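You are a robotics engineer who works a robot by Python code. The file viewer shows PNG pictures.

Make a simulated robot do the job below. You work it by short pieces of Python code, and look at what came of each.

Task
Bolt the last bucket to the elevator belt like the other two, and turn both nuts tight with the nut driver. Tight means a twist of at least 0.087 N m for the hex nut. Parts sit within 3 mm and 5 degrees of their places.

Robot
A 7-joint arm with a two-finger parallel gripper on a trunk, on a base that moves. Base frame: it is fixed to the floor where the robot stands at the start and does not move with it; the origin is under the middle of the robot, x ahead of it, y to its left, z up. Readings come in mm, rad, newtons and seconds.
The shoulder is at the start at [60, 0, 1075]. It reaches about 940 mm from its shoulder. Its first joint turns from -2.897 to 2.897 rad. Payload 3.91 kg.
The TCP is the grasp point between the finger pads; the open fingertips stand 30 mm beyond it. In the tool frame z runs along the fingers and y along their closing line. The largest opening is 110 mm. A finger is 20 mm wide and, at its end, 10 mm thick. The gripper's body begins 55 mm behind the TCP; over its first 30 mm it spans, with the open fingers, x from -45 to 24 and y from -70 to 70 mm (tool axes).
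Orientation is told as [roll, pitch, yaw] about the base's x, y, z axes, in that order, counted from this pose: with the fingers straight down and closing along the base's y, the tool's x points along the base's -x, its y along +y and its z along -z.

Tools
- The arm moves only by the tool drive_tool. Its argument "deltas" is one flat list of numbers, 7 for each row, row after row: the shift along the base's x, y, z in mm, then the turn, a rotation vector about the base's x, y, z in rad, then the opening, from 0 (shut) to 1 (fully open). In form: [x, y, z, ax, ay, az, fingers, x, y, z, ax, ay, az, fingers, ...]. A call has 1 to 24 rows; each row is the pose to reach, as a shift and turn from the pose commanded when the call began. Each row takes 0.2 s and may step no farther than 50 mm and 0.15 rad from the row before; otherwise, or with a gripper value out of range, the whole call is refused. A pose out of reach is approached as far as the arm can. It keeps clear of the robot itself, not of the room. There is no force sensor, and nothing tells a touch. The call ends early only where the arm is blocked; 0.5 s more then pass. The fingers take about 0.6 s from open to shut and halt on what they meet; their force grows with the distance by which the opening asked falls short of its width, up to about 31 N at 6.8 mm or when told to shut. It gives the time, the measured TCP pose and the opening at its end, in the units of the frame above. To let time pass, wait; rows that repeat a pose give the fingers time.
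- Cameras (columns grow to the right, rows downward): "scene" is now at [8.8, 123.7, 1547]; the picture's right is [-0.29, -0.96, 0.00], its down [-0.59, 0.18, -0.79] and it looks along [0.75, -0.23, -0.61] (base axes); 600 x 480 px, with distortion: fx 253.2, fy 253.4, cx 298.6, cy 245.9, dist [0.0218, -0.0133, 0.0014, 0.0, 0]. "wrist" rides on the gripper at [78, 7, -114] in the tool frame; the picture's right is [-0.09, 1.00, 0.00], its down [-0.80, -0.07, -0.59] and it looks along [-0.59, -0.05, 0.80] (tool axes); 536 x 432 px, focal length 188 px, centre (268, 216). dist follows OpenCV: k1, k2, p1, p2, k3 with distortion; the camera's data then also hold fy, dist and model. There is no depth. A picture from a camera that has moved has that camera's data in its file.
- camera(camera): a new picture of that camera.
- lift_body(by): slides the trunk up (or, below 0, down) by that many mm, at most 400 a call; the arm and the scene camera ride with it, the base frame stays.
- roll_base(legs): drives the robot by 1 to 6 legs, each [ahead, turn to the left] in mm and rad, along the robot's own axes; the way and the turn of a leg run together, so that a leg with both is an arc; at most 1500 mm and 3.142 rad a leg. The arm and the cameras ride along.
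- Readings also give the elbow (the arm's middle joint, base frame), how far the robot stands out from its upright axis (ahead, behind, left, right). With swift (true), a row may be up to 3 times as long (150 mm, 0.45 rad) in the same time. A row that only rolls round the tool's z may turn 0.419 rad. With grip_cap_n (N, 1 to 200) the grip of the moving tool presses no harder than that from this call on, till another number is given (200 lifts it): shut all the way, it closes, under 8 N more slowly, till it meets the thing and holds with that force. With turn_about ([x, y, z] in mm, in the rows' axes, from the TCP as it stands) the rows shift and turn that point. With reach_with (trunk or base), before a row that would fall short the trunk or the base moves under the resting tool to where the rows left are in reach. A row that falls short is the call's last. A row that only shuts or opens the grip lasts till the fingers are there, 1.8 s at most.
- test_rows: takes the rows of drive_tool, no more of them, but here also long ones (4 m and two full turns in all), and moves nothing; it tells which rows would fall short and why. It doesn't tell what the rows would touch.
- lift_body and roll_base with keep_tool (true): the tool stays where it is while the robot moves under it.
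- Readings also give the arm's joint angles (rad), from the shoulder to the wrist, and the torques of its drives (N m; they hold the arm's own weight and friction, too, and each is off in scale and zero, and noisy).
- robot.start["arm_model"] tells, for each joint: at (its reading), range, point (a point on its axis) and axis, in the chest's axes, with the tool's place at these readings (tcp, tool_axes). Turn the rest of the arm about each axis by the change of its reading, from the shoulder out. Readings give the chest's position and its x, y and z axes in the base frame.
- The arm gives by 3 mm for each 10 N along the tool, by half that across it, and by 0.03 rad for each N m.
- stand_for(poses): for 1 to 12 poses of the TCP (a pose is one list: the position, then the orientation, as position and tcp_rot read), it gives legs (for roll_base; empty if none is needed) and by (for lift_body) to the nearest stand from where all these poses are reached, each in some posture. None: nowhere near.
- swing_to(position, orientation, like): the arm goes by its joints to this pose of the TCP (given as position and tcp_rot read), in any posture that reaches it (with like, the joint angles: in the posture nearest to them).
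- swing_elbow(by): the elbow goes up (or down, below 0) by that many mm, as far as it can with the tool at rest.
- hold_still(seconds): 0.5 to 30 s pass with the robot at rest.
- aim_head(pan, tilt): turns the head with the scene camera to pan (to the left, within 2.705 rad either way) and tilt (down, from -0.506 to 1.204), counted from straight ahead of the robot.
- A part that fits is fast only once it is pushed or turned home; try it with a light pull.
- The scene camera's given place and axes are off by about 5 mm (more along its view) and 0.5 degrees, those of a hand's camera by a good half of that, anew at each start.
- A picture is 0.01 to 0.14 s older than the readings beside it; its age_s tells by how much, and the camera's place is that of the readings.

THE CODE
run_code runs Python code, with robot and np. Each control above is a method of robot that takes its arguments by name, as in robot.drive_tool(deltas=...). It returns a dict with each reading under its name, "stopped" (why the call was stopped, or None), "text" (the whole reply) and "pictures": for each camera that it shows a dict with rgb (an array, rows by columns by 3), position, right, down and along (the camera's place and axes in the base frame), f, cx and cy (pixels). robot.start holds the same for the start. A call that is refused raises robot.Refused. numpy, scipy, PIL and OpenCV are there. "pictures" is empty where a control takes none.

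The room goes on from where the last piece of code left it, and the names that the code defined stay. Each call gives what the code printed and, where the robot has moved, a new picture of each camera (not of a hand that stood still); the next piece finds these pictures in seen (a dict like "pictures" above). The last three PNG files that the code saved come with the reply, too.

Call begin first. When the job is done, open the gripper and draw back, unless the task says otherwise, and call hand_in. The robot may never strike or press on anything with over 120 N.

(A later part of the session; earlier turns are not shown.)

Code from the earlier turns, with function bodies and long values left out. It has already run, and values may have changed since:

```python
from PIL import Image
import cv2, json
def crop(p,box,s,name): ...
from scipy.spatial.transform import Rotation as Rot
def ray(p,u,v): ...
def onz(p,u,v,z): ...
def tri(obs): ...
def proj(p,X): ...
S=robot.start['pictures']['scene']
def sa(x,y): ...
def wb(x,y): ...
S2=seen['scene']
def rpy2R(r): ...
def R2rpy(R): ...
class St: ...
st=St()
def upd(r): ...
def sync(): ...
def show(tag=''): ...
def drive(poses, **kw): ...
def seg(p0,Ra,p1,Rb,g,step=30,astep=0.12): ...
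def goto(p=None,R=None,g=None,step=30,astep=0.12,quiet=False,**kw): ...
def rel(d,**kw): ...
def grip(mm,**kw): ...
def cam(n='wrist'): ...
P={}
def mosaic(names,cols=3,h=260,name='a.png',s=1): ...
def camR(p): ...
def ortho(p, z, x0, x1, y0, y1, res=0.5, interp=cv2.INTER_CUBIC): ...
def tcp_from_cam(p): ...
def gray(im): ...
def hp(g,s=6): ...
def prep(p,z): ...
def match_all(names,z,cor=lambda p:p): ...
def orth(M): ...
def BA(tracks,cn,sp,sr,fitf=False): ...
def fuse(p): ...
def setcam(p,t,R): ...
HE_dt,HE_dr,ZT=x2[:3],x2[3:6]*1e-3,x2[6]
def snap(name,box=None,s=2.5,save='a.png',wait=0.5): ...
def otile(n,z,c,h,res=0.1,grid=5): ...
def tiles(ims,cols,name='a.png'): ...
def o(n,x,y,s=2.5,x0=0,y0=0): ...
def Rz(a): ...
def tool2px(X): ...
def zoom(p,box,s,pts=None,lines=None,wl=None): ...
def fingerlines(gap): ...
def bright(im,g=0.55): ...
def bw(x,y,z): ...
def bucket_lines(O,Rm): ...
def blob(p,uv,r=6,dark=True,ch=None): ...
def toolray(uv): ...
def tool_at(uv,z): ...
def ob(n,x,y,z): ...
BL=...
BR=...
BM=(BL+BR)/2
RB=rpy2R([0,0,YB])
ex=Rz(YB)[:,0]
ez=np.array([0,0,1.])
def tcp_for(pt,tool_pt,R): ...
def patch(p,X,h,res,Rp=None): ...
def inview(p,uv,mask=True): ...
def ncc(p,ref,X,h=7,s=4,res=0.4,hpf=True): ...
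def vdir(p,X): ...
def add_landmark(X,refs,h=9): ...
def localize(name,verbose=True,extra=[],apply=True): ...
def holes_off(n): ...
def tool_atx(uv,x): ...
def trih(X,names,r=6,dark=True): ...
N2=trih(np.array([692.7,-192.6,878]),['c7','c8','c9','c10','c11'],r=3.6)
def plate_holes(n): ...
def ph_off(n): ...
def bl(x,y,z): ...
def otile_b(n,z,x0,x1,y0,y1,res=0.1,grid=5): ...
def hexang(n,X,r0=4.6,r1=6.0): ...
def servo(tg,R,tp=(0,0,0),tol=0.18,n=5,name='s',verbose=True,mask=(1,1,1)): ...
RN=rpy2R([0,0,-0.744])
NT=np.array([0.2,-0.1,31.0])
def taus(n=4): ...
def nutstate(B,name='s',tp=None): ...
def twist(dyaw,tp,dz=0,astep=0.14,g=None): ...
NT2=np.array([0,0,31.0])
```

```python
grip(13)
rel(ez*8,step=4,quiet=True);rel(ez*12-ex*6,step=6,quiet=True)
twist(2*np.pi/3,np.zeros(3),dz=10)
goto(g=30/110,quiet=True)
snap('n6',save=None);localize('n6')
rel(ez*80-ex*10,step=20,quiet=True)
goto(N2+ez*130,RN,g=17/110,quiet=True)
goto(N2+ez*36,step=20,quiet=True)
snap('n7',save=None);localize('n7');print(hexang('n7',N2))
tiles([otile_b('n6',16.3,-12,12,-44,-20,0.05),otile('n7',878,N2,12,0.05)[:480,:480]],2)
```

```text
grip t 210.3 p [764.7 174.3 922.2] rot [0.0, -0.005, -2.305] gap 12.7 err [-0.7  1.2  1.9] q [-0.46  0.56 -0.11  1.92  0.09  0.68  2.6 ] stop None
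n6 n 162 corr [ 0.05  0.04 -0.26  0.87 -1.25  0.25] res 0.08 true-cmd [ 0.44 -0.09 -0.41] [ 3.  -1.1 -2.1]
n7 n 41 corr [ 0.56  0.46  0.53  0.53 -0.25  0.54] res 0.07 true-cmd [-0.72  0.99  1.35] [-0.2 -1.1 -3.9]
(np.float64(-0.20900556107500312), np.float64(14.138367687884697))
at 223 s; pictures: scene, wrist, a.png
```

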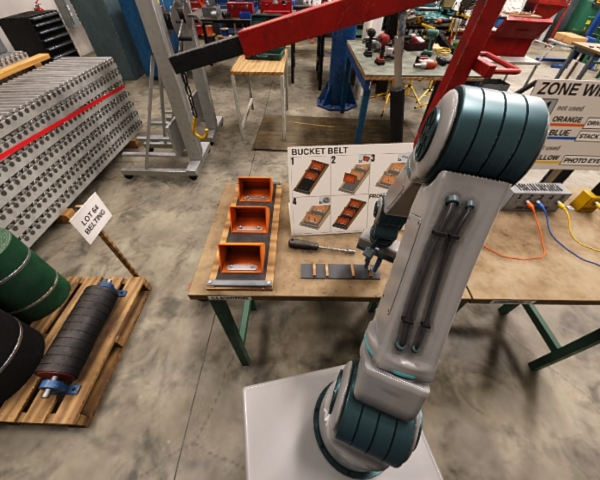

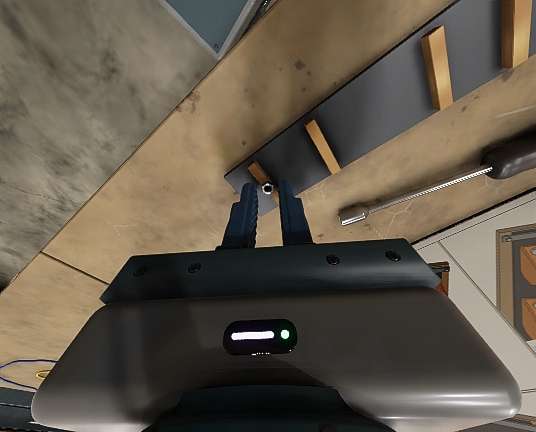

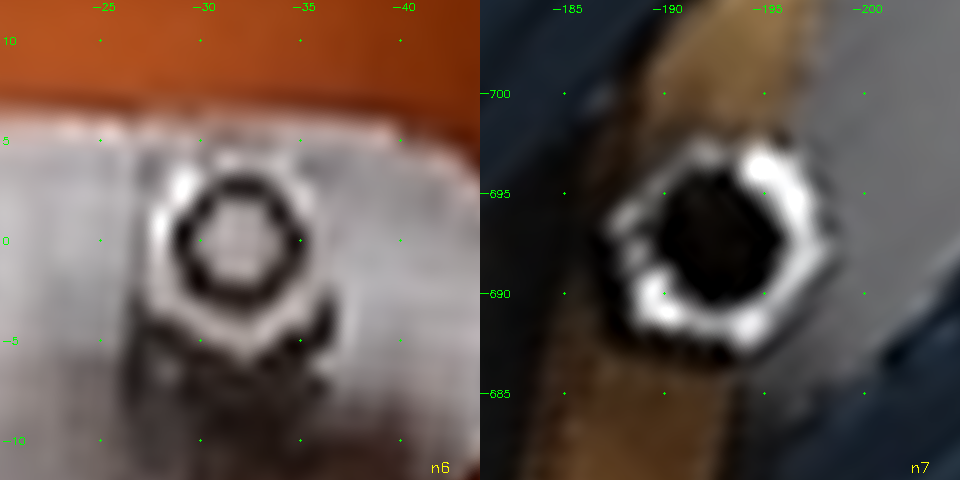

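```python
N2=np.array([692.7,-192.7,878]);RN2=rpy2R([0,0,-0.735])
goto(N2+ez*27,RN2,step=3,quiet=True)
p=servo(N2+ez*26,RN2,name='n8',tol=0.35,n=6)
print((p['lR'].T@(N2-p['lt'])).round(2))
grip(12.5);grip(0)
snap('n9',save=None);p=localize('n9');print((p['lR'].T@(N2-p['lt'])).round(2))
rel(ez*15,step=5);snap('n10',save=None)
tiles([bright(zoom(n,(247,175,287,215),12,pts=tool2px([0,0,26])),0.7) for n in('n8','n9','n10')],3)
```

```text
servo 0 [ 0.81  0.35 -1.48] [0.4 1.3 3.8]
servo 1 [ 0.14 -0.09 -0.32] [1.1 0.9 4.1]
[-0.12  0.03 26.32]
grip t 226.7 p [ 693.7 -192.3  903.6] rot [-0.001, -0.001, -0.74] gap 11.9 err [ 0.4  0.1 -0.2] q [ 0.58  0.49  0.12  2.13 -0.12  0.53  0.37] stop None
grip t 227.5 p [ 693.8 -192.2  903.6] rot [-0.001, -0.001, -0.74] gap 9.0 err [ 0.5  0.2 -0.2] q [ 0.58  0.49  0.12  2.13 -0.12  0.53  0.37] stop None
n9 n 38 corr [-0.42  0.04 -0.05  0.29 -0.96  0.49] res 0.05 true-cmd [-0.72 -0.19  0.41] [-0.6 -1.3 -3.8]
[-0.08 -0.03 26.23]
 t 229.0 p [ 693.2 -191.1  919.2] rot [-0.001, -0.001, -0.74] gap 9.1 err [-0.1  1.3  0.4] q [ 0.58  0.46  0.13  2.12 -0.11  0.56  0.36] stop None
at 229 s; pictures: scene, wrist, a.png
```

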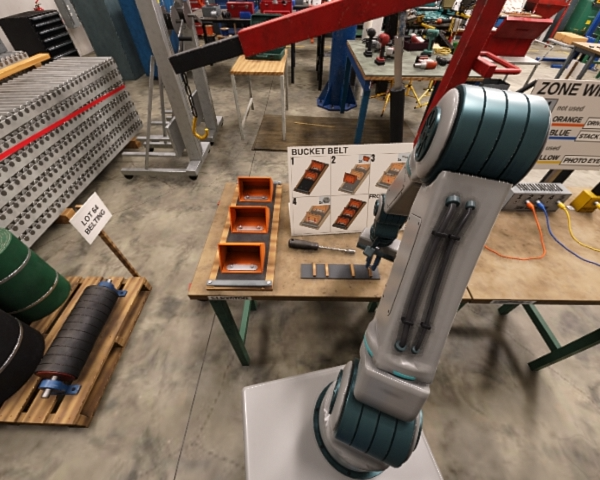

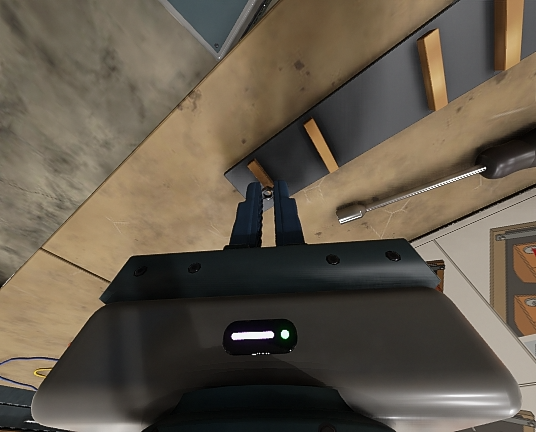

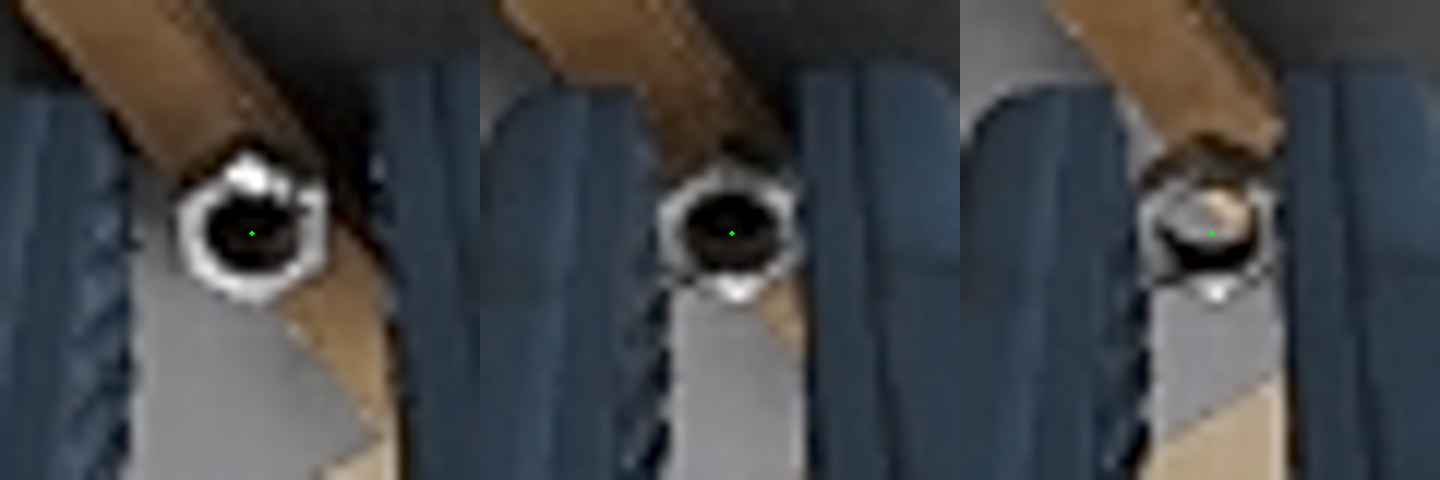

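```python
NT=np.array([0.0,-0.1,31.2])
goto([700,-170,1030],step=25,quiet=True)
goto(BL-ex*20+ez*135,RB,step=30,quiet=True)
twist(np.pi,np.zeros(3))
RB2=st.cR.copy()
goto(BL-ex*8+ez*55,step=20,quiet=True)
goto(tcp_for(BL+ez*4,NT,RB2),step=8,quiet=True)
p=servo(BL+ez*3,RB2,tp=NT,name='n11',tol=0.3,n=5);localize('n11')
Image.fromarray(zoom('n11',(235,160,300,215),10,pts=np.r_[proj(p,[BL]),tool2px([0.2,-0.1,26])])).save('a.png');print(st.tau,st.q)
```

```text
servo 0 [ 0.04 -0.53 -2.5 ] [ 4.4 -1.3  2.8]
servo 1 [ 0.24  0.41 -0.38] [ 4.5 -1.6  2.6]
servo 2 [ 0.23  0.42 -0.44] [ 4.2 -1.4  2.8]
servo 3 [ 0.07 -0.71  0.85] [ 4.1 -1.4  3. ]
servo 4 [0.15 0.32 0.88] [ 4.  -1.3  2.7]
n11 n 43 corr [ 0.46 -0.52  0.24 -0.81  1.22 -0.99] res 0.12 true-cmd [-0.54  0.11  0.11] [-3.8  1.8 -2.8]
[-1.070e+00 -2.118e+01  6.390e+00 -5.910e+00 -1.000e-02 -2.400e-01
  2.000e-02] [ 0.236  0.915  1.047  1.775 -0.925  1.037 -1.752]
at 246 s; pictures: scene, wrist, a.png
```

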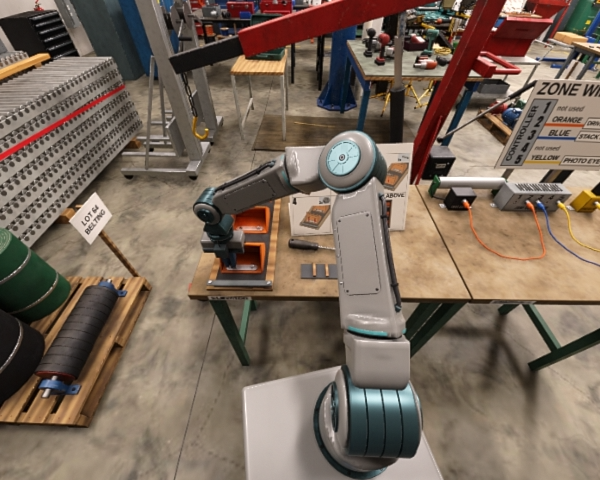

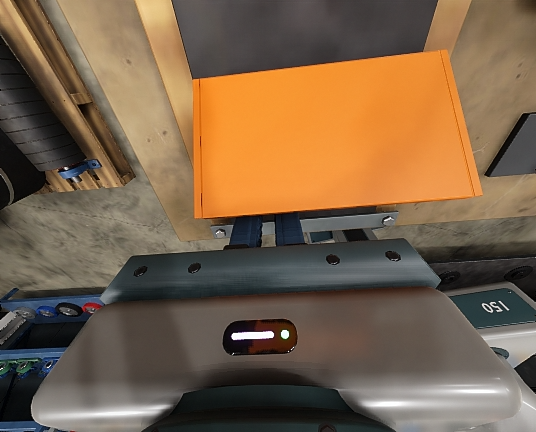

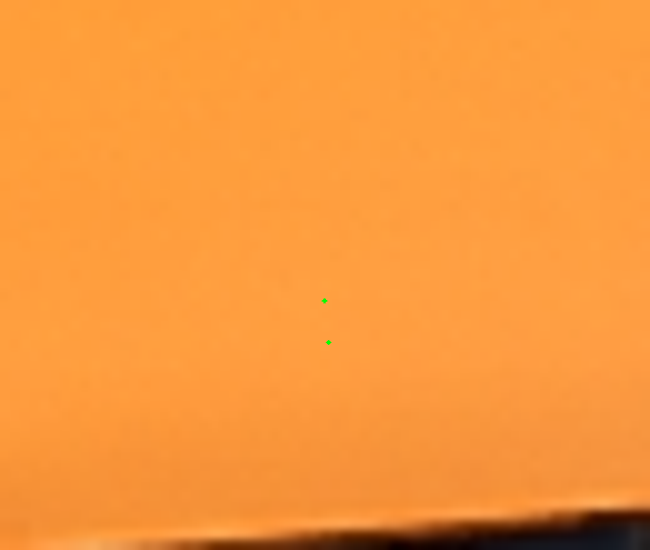

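```python
for k in range(9):
    rel(-ez*(2 if k==0 else 1),quiet=True);o_=nutstate(BL)
    if o_[2]-(st.cp+st.cR@NT-BL)[2]>1.6: break
```

```text
loc off [-0.07 -0.08  0.38] cmdz 0.03 yaw 2.93 tau [-1.06e+00 -2.13e+01  6.35e+00 -5.71e+00  0.00e+00 -2.40e-01  2.00e-02] gap 9.1
loc off [-0.02 -0.05 -0.74] cmdz -0.97 yaw 2.93 tau [-1.050e+00 -2.136e+01  6.190e+00 -5.680e+00  1.000e-02 -2.700e-01
  5.000e-02] gap 9.1
loc off [ 0.05  0.01 -1.79] cmdz -1.97 yaw 2.93 tau [-1.06e+00 -2.14e+01  6.53e+00 -5.78e+00  1.00e-02 -2.20e-01  4.00e-02] gap 9.1
loc off [ 0.05  0.07 -1.82] cmdz -2.97 yaw 2.93 tau [ -0.85 -21.4    6.39  -5.64   0.03  -0.26   0.  ] gap 9.1
loc off [ 0.14  0.23 -3.56] cmdz -3.97 yaw 2.93 tau [ -1.18 -21.2    6.52  -5.8    0.    -0.25   0.03] gap 9.1
loc off [-0.12  0.01 -4.76] cmdz -4.97 yaw 2.93 tau [-1.200e+00 -2.173e+01  6.650e+00 -6.300e+00 -1.600e-01 -4.500e-01
 -1.000e-02] gap 9.1
loc off [-0.11 -0.01 -4.76] cmdz -5.97 yaw 2.93 tau [ -1.12 -20.42   5.88  -5.35  -0.04  -0.4    0.06] gap 9.1
loc off [-0.15  0.02 -4.77] cmdz -6.97 yaw 2.93 tau [ -1.63 -19.36   5.28  -4.7   -0.08  -0.44   0.05] gap 9.1
at 254 s; pictures: scene, wrist
```

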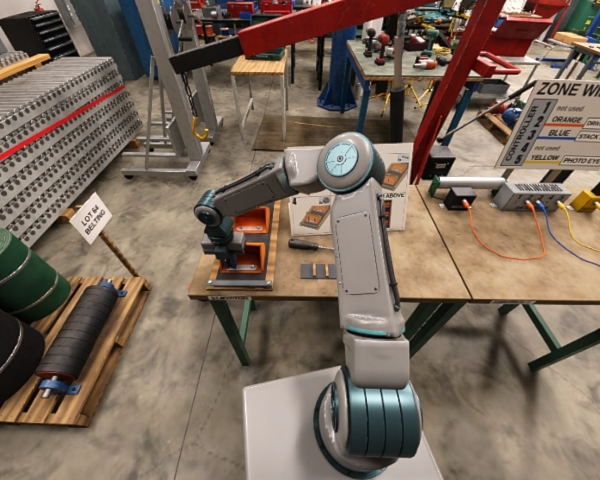

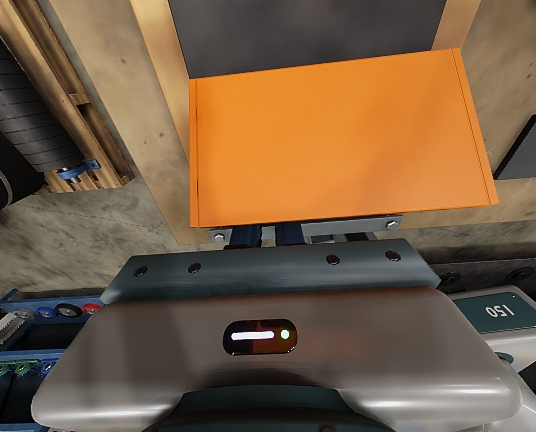

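```python
rel(ez*0.6,quiet=True)
for k in range(5):
    twist(-np.pi/3,NT,dz=-0.12);nutstate(BL,name='nl%d'%k)
rel(ez*1.6,quiet=True);nutstate(BL)
rel(ez*2,quiet=True);nutstate(BL)
rel(-ez*2,quiet=True);nutstate(BL)
```

```text
loc off [ 0.07 -0.03 -5.04] cmdz -6.49 yaw 1.883 tau [ -1.19 -19.88   4.37  -5.76   0.05  -0.35   0.02] gap 9.1
loc off [-0.02 -0.03 -5.54] cmdz -6.61 yaw 0.836 tau [-6.400e-01 -1.993e+01  2.470e+00 -6.330e+00 -1.000e-02 -2.800e-01
  8.000e-02] gap 9.1
loc off [ 0.13  0.16 -5.56] cmdz -6.73 yaw -0.216 tau [ -1.   -20.02   0.81  -6.53   0.03  -0.29   0.04] gap 9.1
loc off [ 0.06  0.07 -6.1 ] cmdz -6.85 yaw -1.263 tau [ -0.27 -20.26  -0.42  -6.19   0.09  -0.26  -0.04] gap 9.1
loc off [-0.02 -0.09 -5.65] cmdz -6.97 yaw -2.302 tau [  0.32 -21.04  -3.13  -6.08  -0.34  -0.24   0.08] gap 9.1
loc off [ 0.01 -0.17 -5.59] cmdz -5.37 yaw -2.3 tau [  0.71 -22.75  -3.53  -7.2   -0.34  -0.04   0.  ] gap 9.1
loc off [-0.01 -0.19 -5.58] cmdz -3.37 yaw -2.3 tau [  0.58 -24.83  -3.5   -7.97  -0.35   0.05  -0.04] gap 9.1
loc off [ 0.08 -0.13 -5.89] cmdz -5.37 yaw -2.299 tau [  1.44 -23.    -4.07  -7.8   -0.46  -0.38   0.03] gap 9.0
at 269 s; pictures: scene, wrist
```

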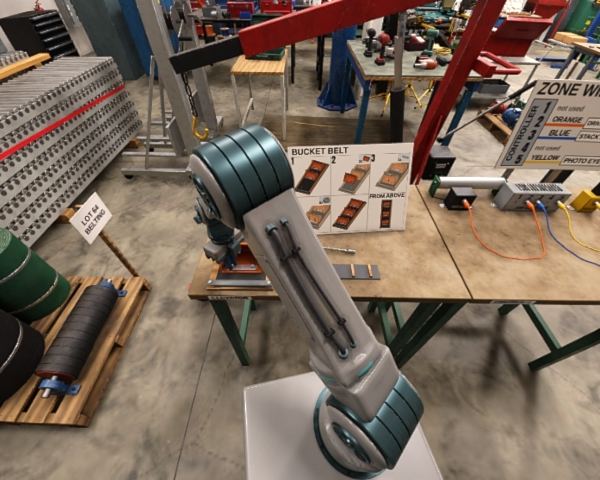

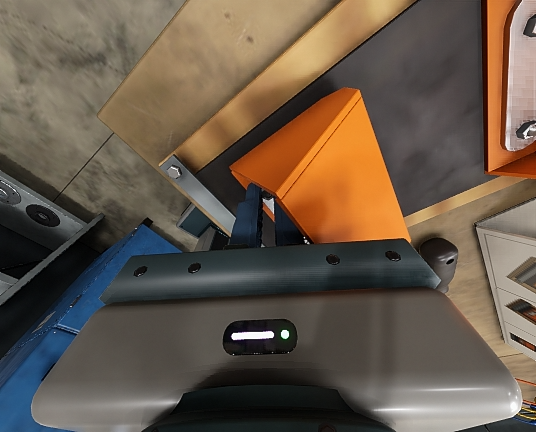

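```python
grip(13)
rel(ez*8,step=4,quiet=True);rel(ez*12-ex*6,step=6,quiet=True)
twist(2*np.pi/3,np.zeros(3),dz=10)
rel(ez*70-ex*10,step=20,quiet=True)
goto(BM+ex*40+ez*125,RB,g=1.0,quiet=True)
snap('n12',save=None);localize('n12')
tiles([otile_b('n12',16,-15,15,-50,50,0.08)],1,'a.png')
goto([790,60,1030],quiet=True)
goto([815,-60,985],rpy2R([0,0,-0.3]),quiet=True)
snap('d0',save='b.png');localize('d0')
```

```text
grip t 269.4 p [778.9 235.  920.4] rot [-0.005, -0.001, -2.301] gap 13.1 err [-0.3 -0.4  0.2] q [-0.6   0.64 -0.18  1.78  0.16  0.74  2.64] stop None
n12 n 195 corr [ 0.17 -0.02 -0.22  1.2   0.06 -0.5 ] res 0.08 true-cmd [-0.38  0.69  0.81] [-1.5 -2.9 -0.6]
d0 n 102 corr [0.22 0.13 0.18 1.14 0.63 0.65] res 0.07 true-cmd [-0.72 -1.16  0.14] [ 1.9 -0.7 -2.7]
at 281 s; pictures: scene, wrist, a.png, b.png
```

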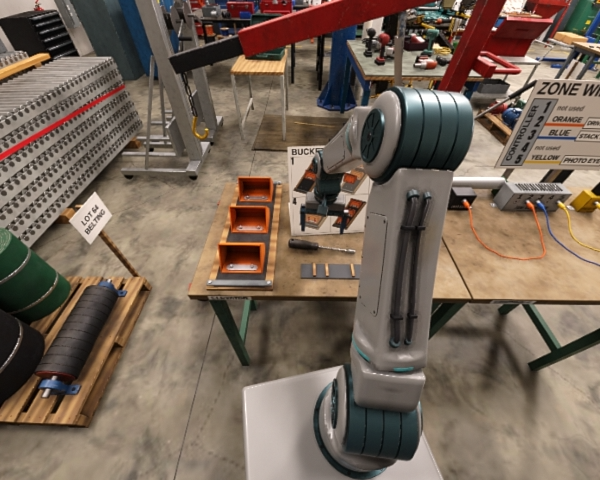

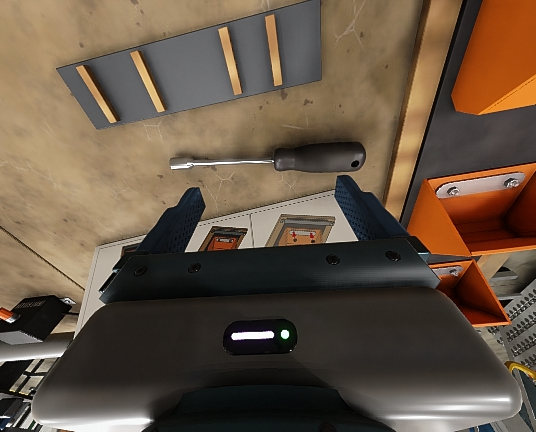

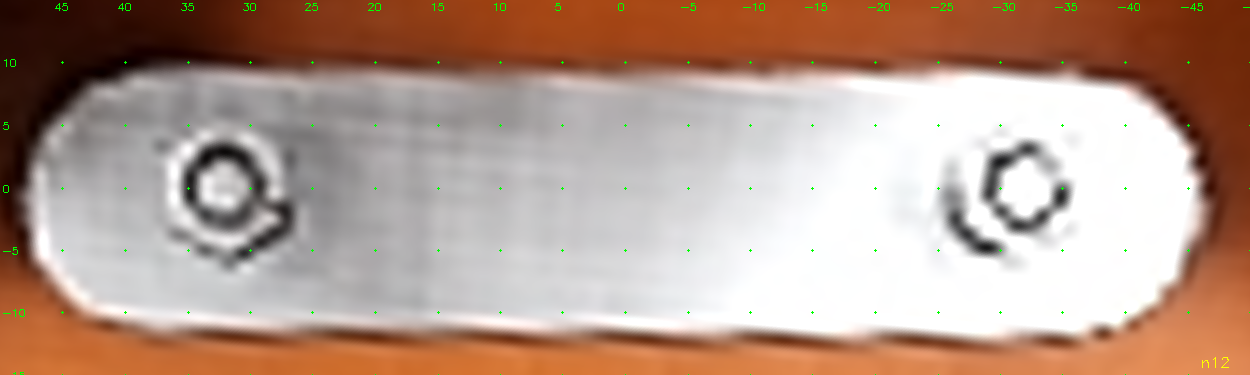

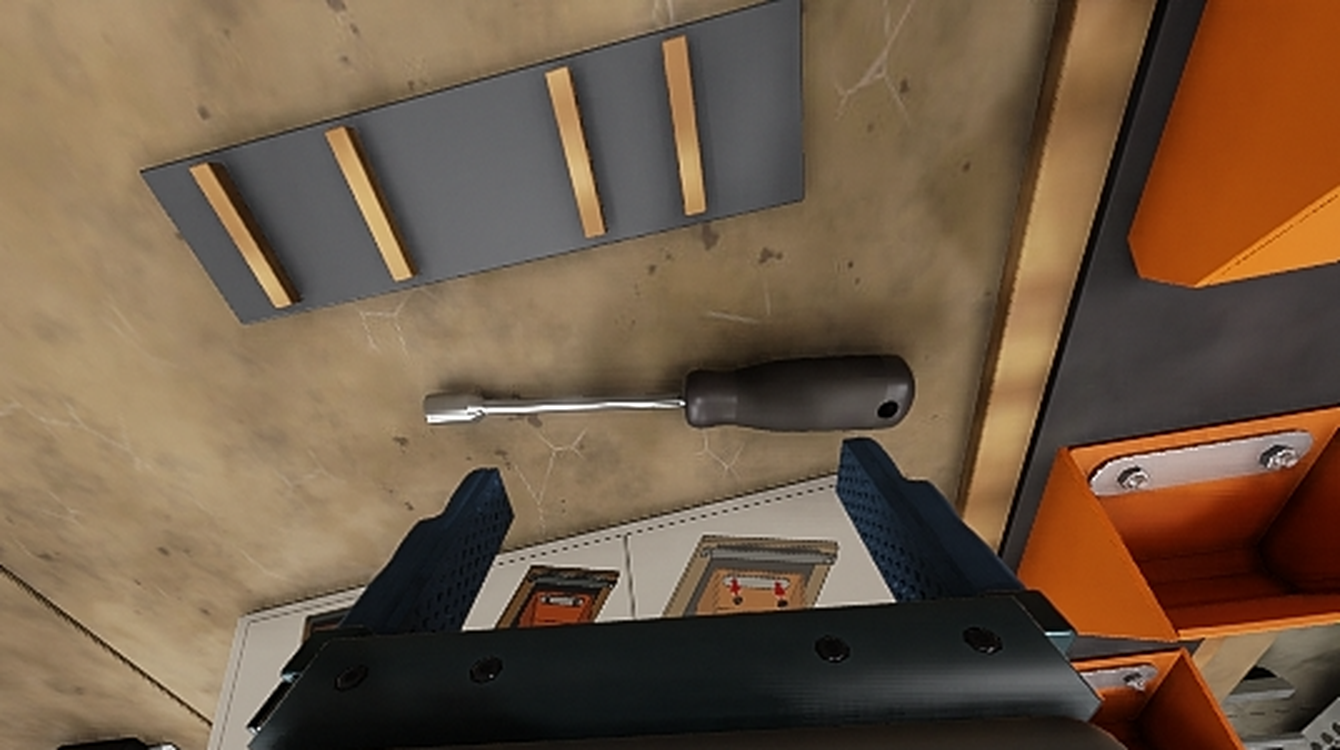

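```python
def otile_ax(n,A,u,v,a0,a1,b0,b1,res=0.2,grid=10):
    p=P[n];As=np.arange(a0,a1,res);Bs=np.arange(b1,b0,-res);Bm,Am=np.meshgrid(Bs,As,indexing='ij')
    pts=np.array(A)+Am.reshape(-1,1)*u+Bm.reshape(-1,1)*v
    uv=proj(p,pts).astype(np.float32).reshape(Am.shape+(2,));im=bright(cv2.remap(p['rgb'],uv[...,0],uv[...,1],cv2.INTER_CUBIC),0.7)
    if grid:
      for a in np.arange(np.ceil(a0/grid)*grid,a1,grid):
        c_=int(round((a-a0)/res));cv2.putText(im,'%d'%a,(c_-8,10),0,0.35,(0,255,0),1)
        for b in np.arange(np.ceil(b0/5)*5,b1,5): cv2.circle(im,(c_,int(round((b1-b)/res))),1,(0,255,0) if b else (255,0,0),-1)
    cv2.putText(im,n,(4,im.shape[0]-8),0,0.5,(255,255,0),1)
    return im
# socket mouth centre and handle front from a few views
SOC,e=tri([o('d0',425,409),(P['p0'],117,9),(P['c9'],195,136),(P['c10'],300,197),(P['c11'],219,156)]);print(SOC,e)
HF,e=tri([o('d0',685,401),(P['p0'],167,191),(P['c10'],376,100),(P['c11'],313,161),(P['c7'],283,201)]);print(HF,e)
du=(HF-SOC)/np.linalg.norm(HF-SOC);dv=np.cross(du,ez);dv/=np.linalg.norm(dv);print(du,dv)
ims=[]
for n in('d0','c11','c6','c10','b1','m1'):
    w=P[n]['position']-HF;w-=du*(w@du);w/=np.linalg.norm(w);v=np.cross(du,w)
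    ims.append(otile_ax(n,SOC,du,v,-10,240,-22,22,0.17))
tiles(ims,1)
print('board',tri([o('k0',1205,461),(P['c11'],366,181),(P['m1'],150,133),o('b1',452,510)]),tri([o('k0',599,545),o('d0',240,617),o('k1',378,383),o('k2',413,446)]))
```

```text
[ 777.3 -173.2  870.7] [1.8, 0.4, 2.1, 5.6, 2.2]
[823.1 -54.7 869.9] [2.3, 0.9, 3.1, 0.7, 0.1]
[ 0.36050109  0.93273754 -0.00629696] [ 0.93275603 -0.36050824  0.        ]
board (array([898.7,  26.1, 861.9]), [1.6, 0.7, 5.4, 5.6]) (array([ 847. , -392.9,  865.3]), [0.4, 0.9, 1.7, 1.4])
at 281 s; pictures: a.png
```

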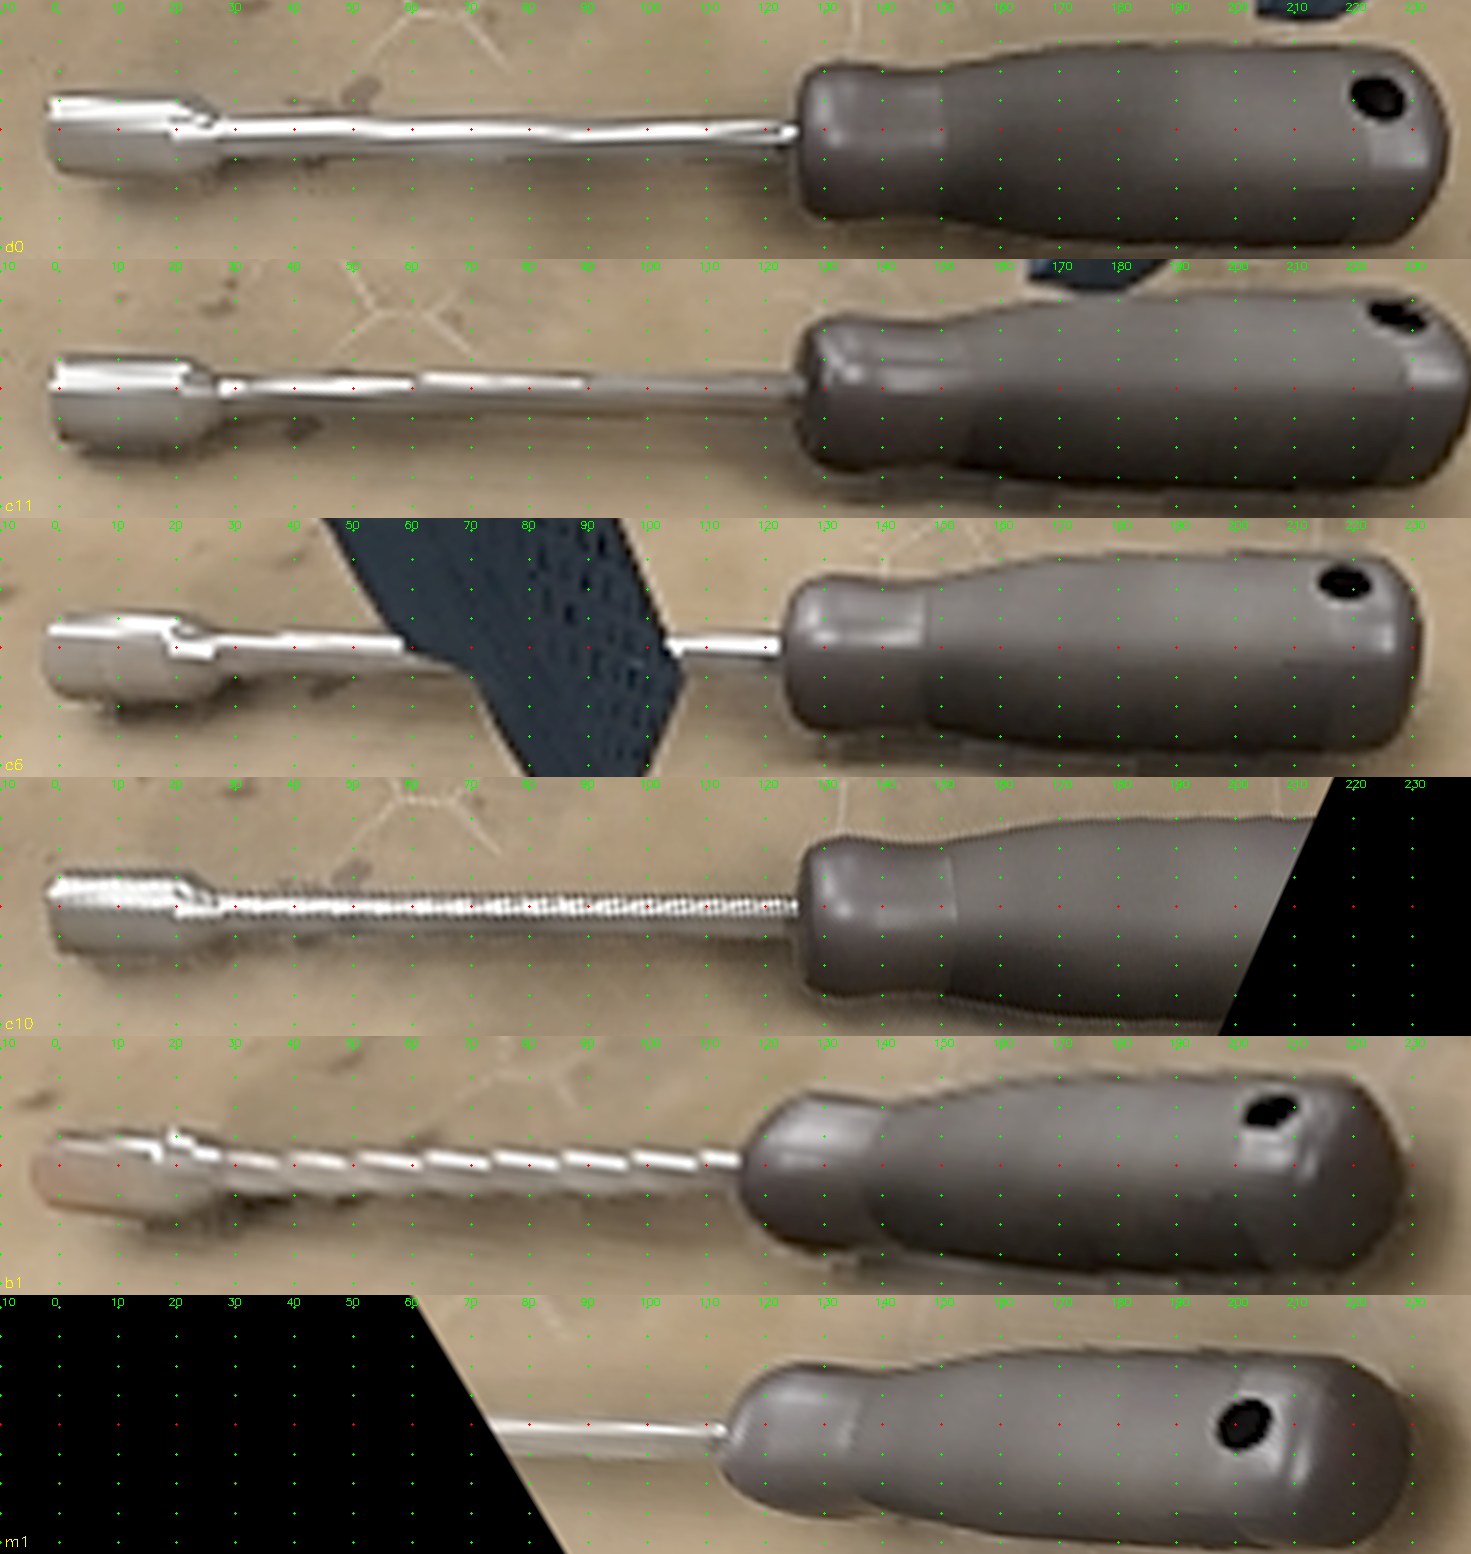

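```python
a1,e=tri([o('d0',733,587),o('k0',1106,548),o('b1',302,592),(P['m1'],79,177)]);print(a1,e)
a2,e=tri([o('d0',781,591),o('k0',1149,551),o('b1',333,594),(P['m1'],93,177)]);print(a2,e)
print('4',tri([o('k0',1295,651),(P['m1'],119,223)]))
print('nut icon',tri([o('k0',1085,668),(P['m1'],30,237),o('b1',213,703)]))
print('BL',tri([o('k0',1205,461),(P['m1'],150,133)]))
print('TL',tri([(S2,287.5,145.5),(seen['scene'],287.5,145.5),(S,250,176.5)]))
# driver axis by silhouettes: centre offsets read off the rectified strips
def axis_pt(a,offs):
    A=[];b=[]
    for n,of in offs.items():
        w=P[n]['position']-HF;w-=du*(w@du);w/=np.linalg.norm(w);v=np.cross(du,w);A.append([v@dv,v@ez]);b.append(of)
    s=np.linalg.lstsq(np.array(A),np.array(b),rcond=None)[0];print(np.array(A)@s-b);return SOC+du*a+dv*s[0]+ez*s[1]
DH=axis_pt(195,dict(d0=-2.6,c11=0,c6=-0.9,c10=-2.1,b1=-1.2,m1=-4.4));DS=axis_pt(10,dict(d0=-1.2,c11=-2.7,c6=-1.9,c10=-1.5,b1=-1.8))
print(DH,DS,(DH-DS)/np.linalg.norm(DH-DS))
```

```text
[910.7 -65.4 911.1] [2.0, 0.1, 1.0, 1.2]
[915.7 -42.7 915.9] [0.9, 0.6, 1.2, 1.6]
4 (array([ 9.575e+02, -4.000e-01,  9.724e+02]), [0.0, 0.0])
nut icon (array([ 942.8, -110.1,  971.7]), [0.9, 1.9, 1.1])
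BL (array([896.6,  21.9, 864.6]), [0.6, 0.6])
TL (array([1067.6,   12.6, 1114.5]), [1.8, 1.5, 3.3])
[-0.08395661 -0.10119681  0.28454331 -0.04977736 -0.12027195  0.07544229]
[ 0.04556862  0.26714183 -0.30102321  0.05690577 -0.06544568]
[842.87224313  10.51020362 875.36996853] [ 781.2130592  -163.99168465  866.45076069] [0.33277157 0.94177808 0.04813652]
at 281 s; pictures: none, as the robot has not moved
```

```python
du=(DH-DS)/np.linalg.norm(DH-DS);duh=np.array([du[0],du[1],0]);duh/=np.linalg.norm(duh);dv=np.cross(duh,ez)
YD=np.arctan2(duh[1],duh[0]);RD=rpy2R([0,0,YD]);MOUTH=DS-du*11;print(YD,MOUTH)
Rt=Rot.from_rotvec(dv*0.55).as_matrix()@RD;print(Rt[:,2])
goto([750,-190,1010],RD,quiet=True)
goto(tcp_for(MOUTH+ez*50,[22,0,42],Rt),Rt,quiet=True)
goto(tcp_for(MOUTH,[22,0,42],Rt),step=15)
snap('d1',save=None);p=localize('d1');u,v=proj(p,MOUTH)[0].astype(int)
tiles([bright(zoom('d1',(u-25,v-25,u+25,v+25),12),0.7),bright(otile_ax('d1',MOUTH,dv,np.cross(dv,du),-12,12,-12,12,0.04,0)[:600,:600])],2)
```

```text
1.2311456120017745 [ 777.55257189 -174.35124355  865.92125892]
[ 0.17413732  0.49282668 -0.85252452]
 t 286.7 p [ 776.7 -177.2  913.2] rot [0.005, -0.552, 1.231] gap 109.8 err [ 0.2  0.2 -0. ] q [ 1.14  0.83  0.77  1.83 -0.    0.76 -1.76] stop None
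d1 n 69 corr [-0.43 -0.43  0.16 -1.02  0.23 -0.05] res 0.07 true-cmd [-0.57 -0.86  0.4 ] [-0.   3.6  1. ]
at 287 s; pictures: scene, wrist, a.png
```

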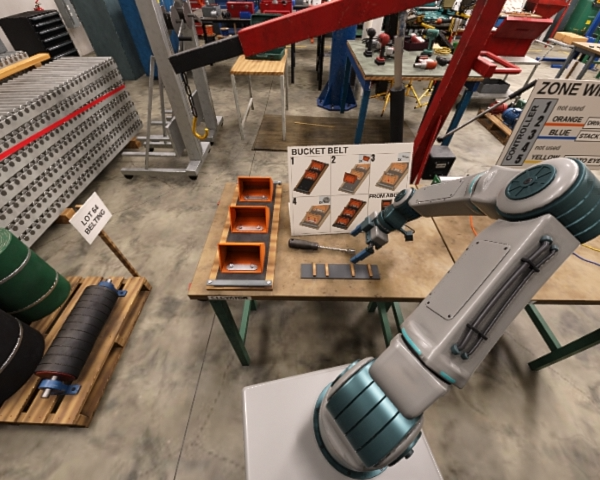

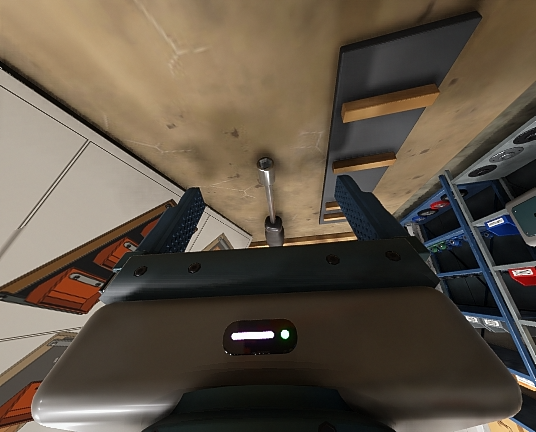

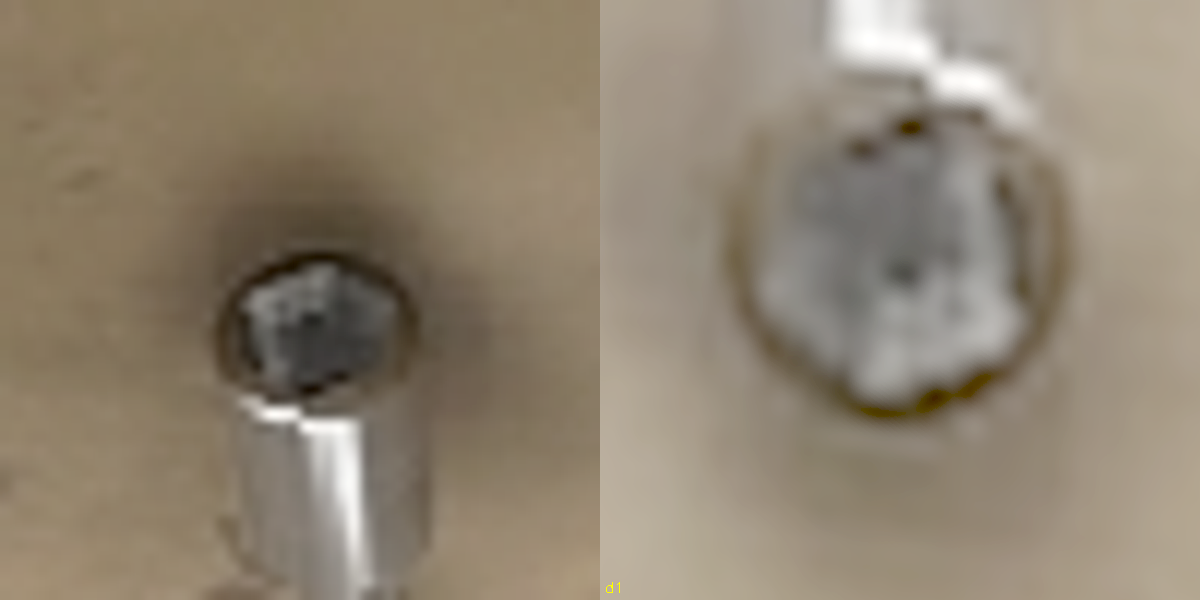

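```python
rel(ez*90,step=20,quiet=True)
goto([780,-120,1030],RD,g=48/110,quiet=True)
goto([DH[0]-10,DH[1]-5,1010],quiet=True)
goto([DH[0],DH[1],935],step=15)
snap('d2',save='a.png');p=localize('d2')
Image.fromarray(zoom('d2',(170,0,370,250),4,lines=[proj(p,[MOUTH,DH+du*37])]+[proj(p,[DH+dv*s_*16.5-du*20,DH+dv*s_*16.5+du*20]) for s_ in(-1,1)])).save('a.png')
```

```text
t 293.2 p [843.5  11.7 933.7] rot [0.002, 0.001, 1.232] gap 48.2 err [ 0.6  1.2 -1.3] q [ 0.37  0.69  0.53  1.74 -0.45  0.84 -0.86] stop None
d2 n 116 corr [-1.1   0.05  0.7  -0.69  0.55 -0.46] res 0.07 true-cmd [-0.09  0.53 -0.86] [-1.4  3.6 -0.5]
at 294 s; pictures: scene, wrist, a.png
```

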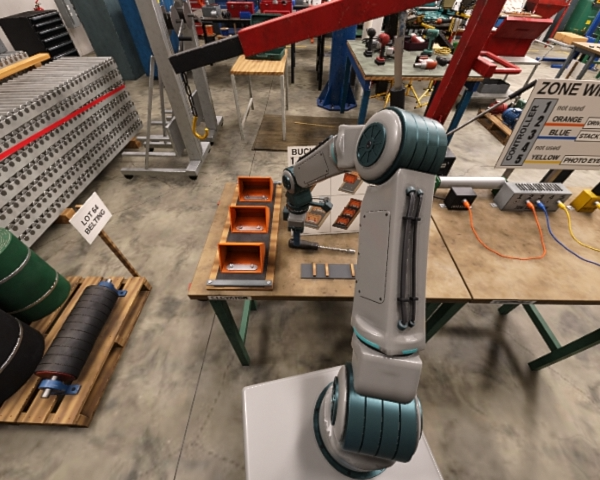

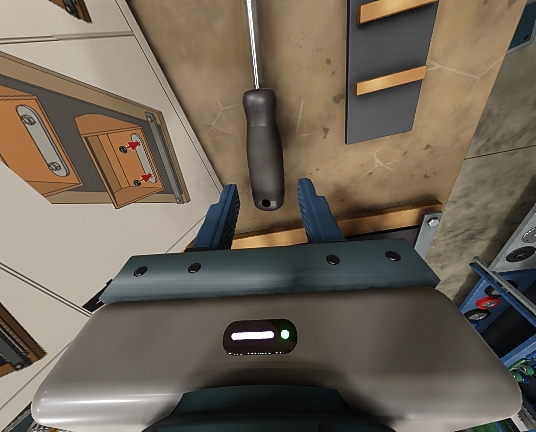

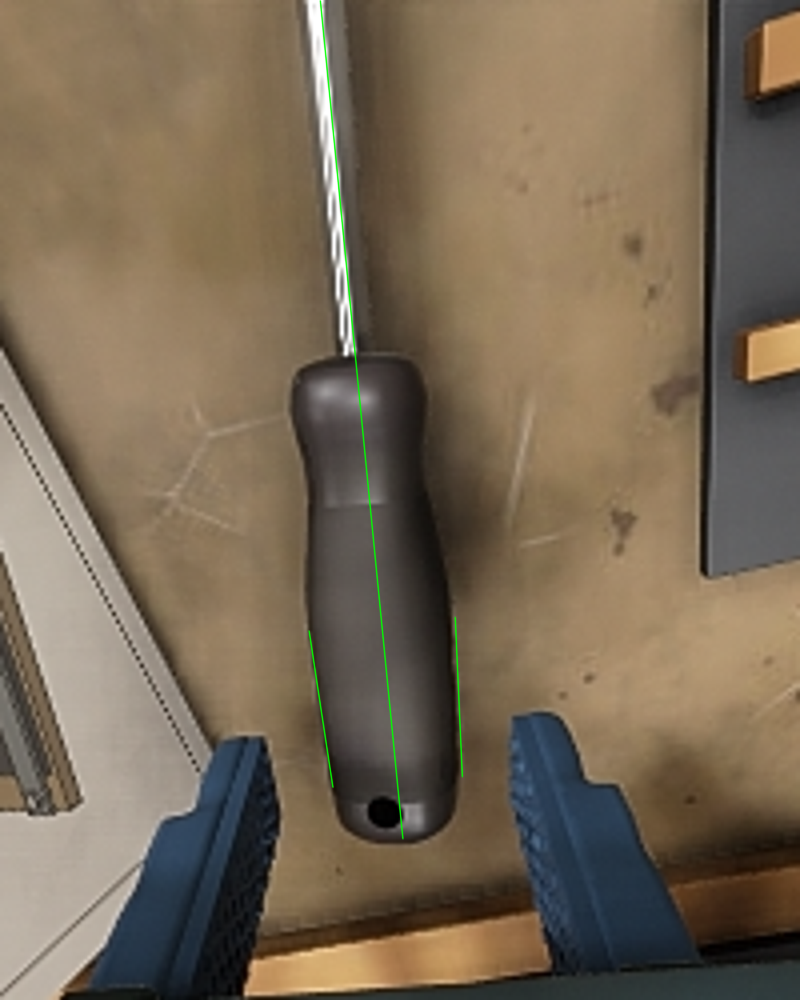

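```python
goto([DH[0],DH[1]-0.3,905],g=44/110,step=10,quiet=True)
goto([DH[0],DH[1]-0.3,893],step=4)
grip(0,grip_cap_n=3)
snap('d3',save=None,wait=1.0);p=localize('d3');print(st.gap,st.tau)
PV=p['lR'].T@(DH-p['lt']);print(PV)
LT=np.linalg.norm(DH-MOUTH);phi0=np.arcsin(du[2])
def arc(phi,R=None):
    R=RD if R is None else R
    return MOUTH+(duh*np.cos(phi)+ez*np.sin(phi))*LT-R@np.array([0,0,PV[2]])
drive([(arc(a),RD,0) for a in np.linspace(phi0,0.25,8)[1:]]);show()
snap('d4',save=None);p=localize('d4')
tiles([zoom(n,(170,0,370,250),3,lines=[proj(P[n],[MOUTH,P[n]['lt']+P[n]['lR']@PV])]) for n in('d3','d4')],2)
```

```text
t 295.6 p [842.3  11.5 892.1] rot [0.002, 0.001, 1.232] gap 44.2 err [-0.6  1.3 -0.9] q [ 0.34  0.75  0.49  1.76 -0.49  0.76 -0.83] stop None
grip t 296.8 p [842.3   9.8 893.8] rot [0.002, 0.003, 1.232] gap 33.3 err [-0.6 -0.4  0.8] q [ 0.34  0.75  0.49  1.76 -0.49  0.76 -0.83] stop None
d3 n 94 corr [-0.24 -0.36  0.67  1.03  0.66 -0.16] res 0.06 true-cmd [-0.57 -0.54  0.18] [-0.9  3.6 -1. ]
33.6 [-8.600e-01 -2.233e+01  2.400e+00 -6.510e+00 -2.000e-02 -2.700e-01
  5.000e-02]
[-1.0150484  -0.31542525 17.80688972]
 t 300.2 p [840.4   4.7 934.7] rot [0.002, 0.001, 1.232] gap 19.4 err [-0.5 -0.3  2.4] q [ 0.39  0.69  0.55  1.75 -0.46  0.84 -0.86] stop None
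d4 n 119 corr [-0.69  0.7  -0.43  0.26  2.04  0.09] res 0.05 true-cmd [-0.15 -0.28  0.71] [-1.   4.1  0.1]
at 301 s; pictures: scene, wrist, a.png
```

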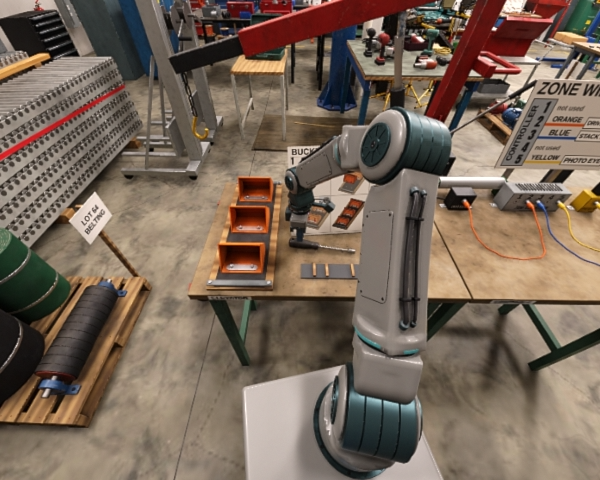

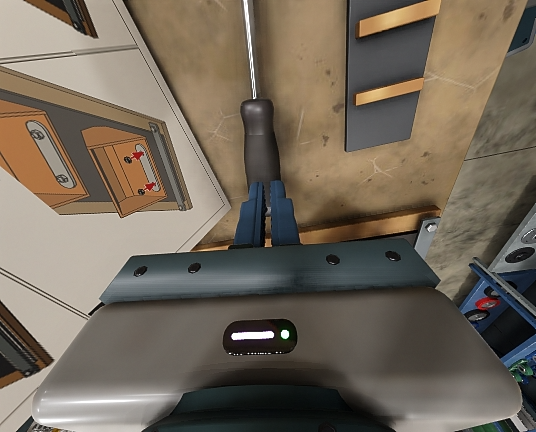

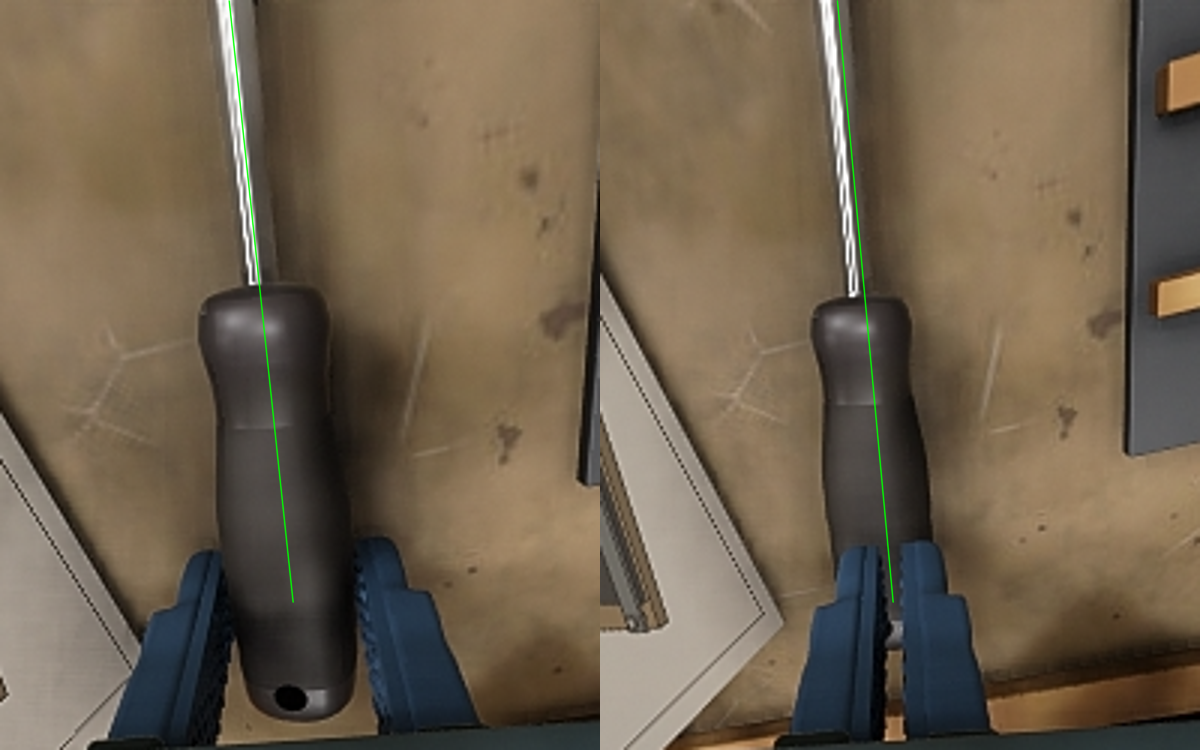

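```python
grip(46,grip_cap_n=200)
goto([DH[0],DH[1],935],quiet=True)
snap('d5',save=None);p=localize('d5')
Image.fromarray(zoom('d5',(170,0,370,250),3,lines=[proj(p,[MOUTH,DH+du*37])]+[proj(p,[DH+dv*s_*16.5-du*20,DH+dv*s_*16.5+du*20]) for s_ in(-1,1)])).save('a.png')
def test(poses):
    d=[]
    for p_,R in poses: d+=list(np.array(p_,float)-st.cp)+list(Rot.from_matrix(R@st.cR.T).as_rotvec())+[st.g]
    print(robot.test_rows(deltas=[float(x) for x in d])['text'])
SP=np.array([770,-130,ZT])
def Rtilt(a): return Rot.from_rotvec(dv*a).as_matrix()@RD
test([([800,-40,1080],RD)]+[(tcp_for(SP+ez*200,[0,0,17.8],Rtilt(a)),Rtilt(a)) for a in(0.5,1.0,1.52,1.0,0.5,0)])
```

```text
grip t 301.8 p [840.8   4.9 935.1] rot [0.002, 0.001, 1.232] gap 45.8 err [-0.1 -0.1  2.8] q [ 0.39  0.69  0.55  1.75 -0.46  0.84 -0.86] stop None
d5 n 116 corr [-0.01  0.16  0.18 -0.47  1.34 -0.51] res 0.05 true-cmd [-0.94 -0.94  1.19] [-1.   3.7  0.1]
every row is in reach
at 303 s; pictures: scene, wrist, a.png
```

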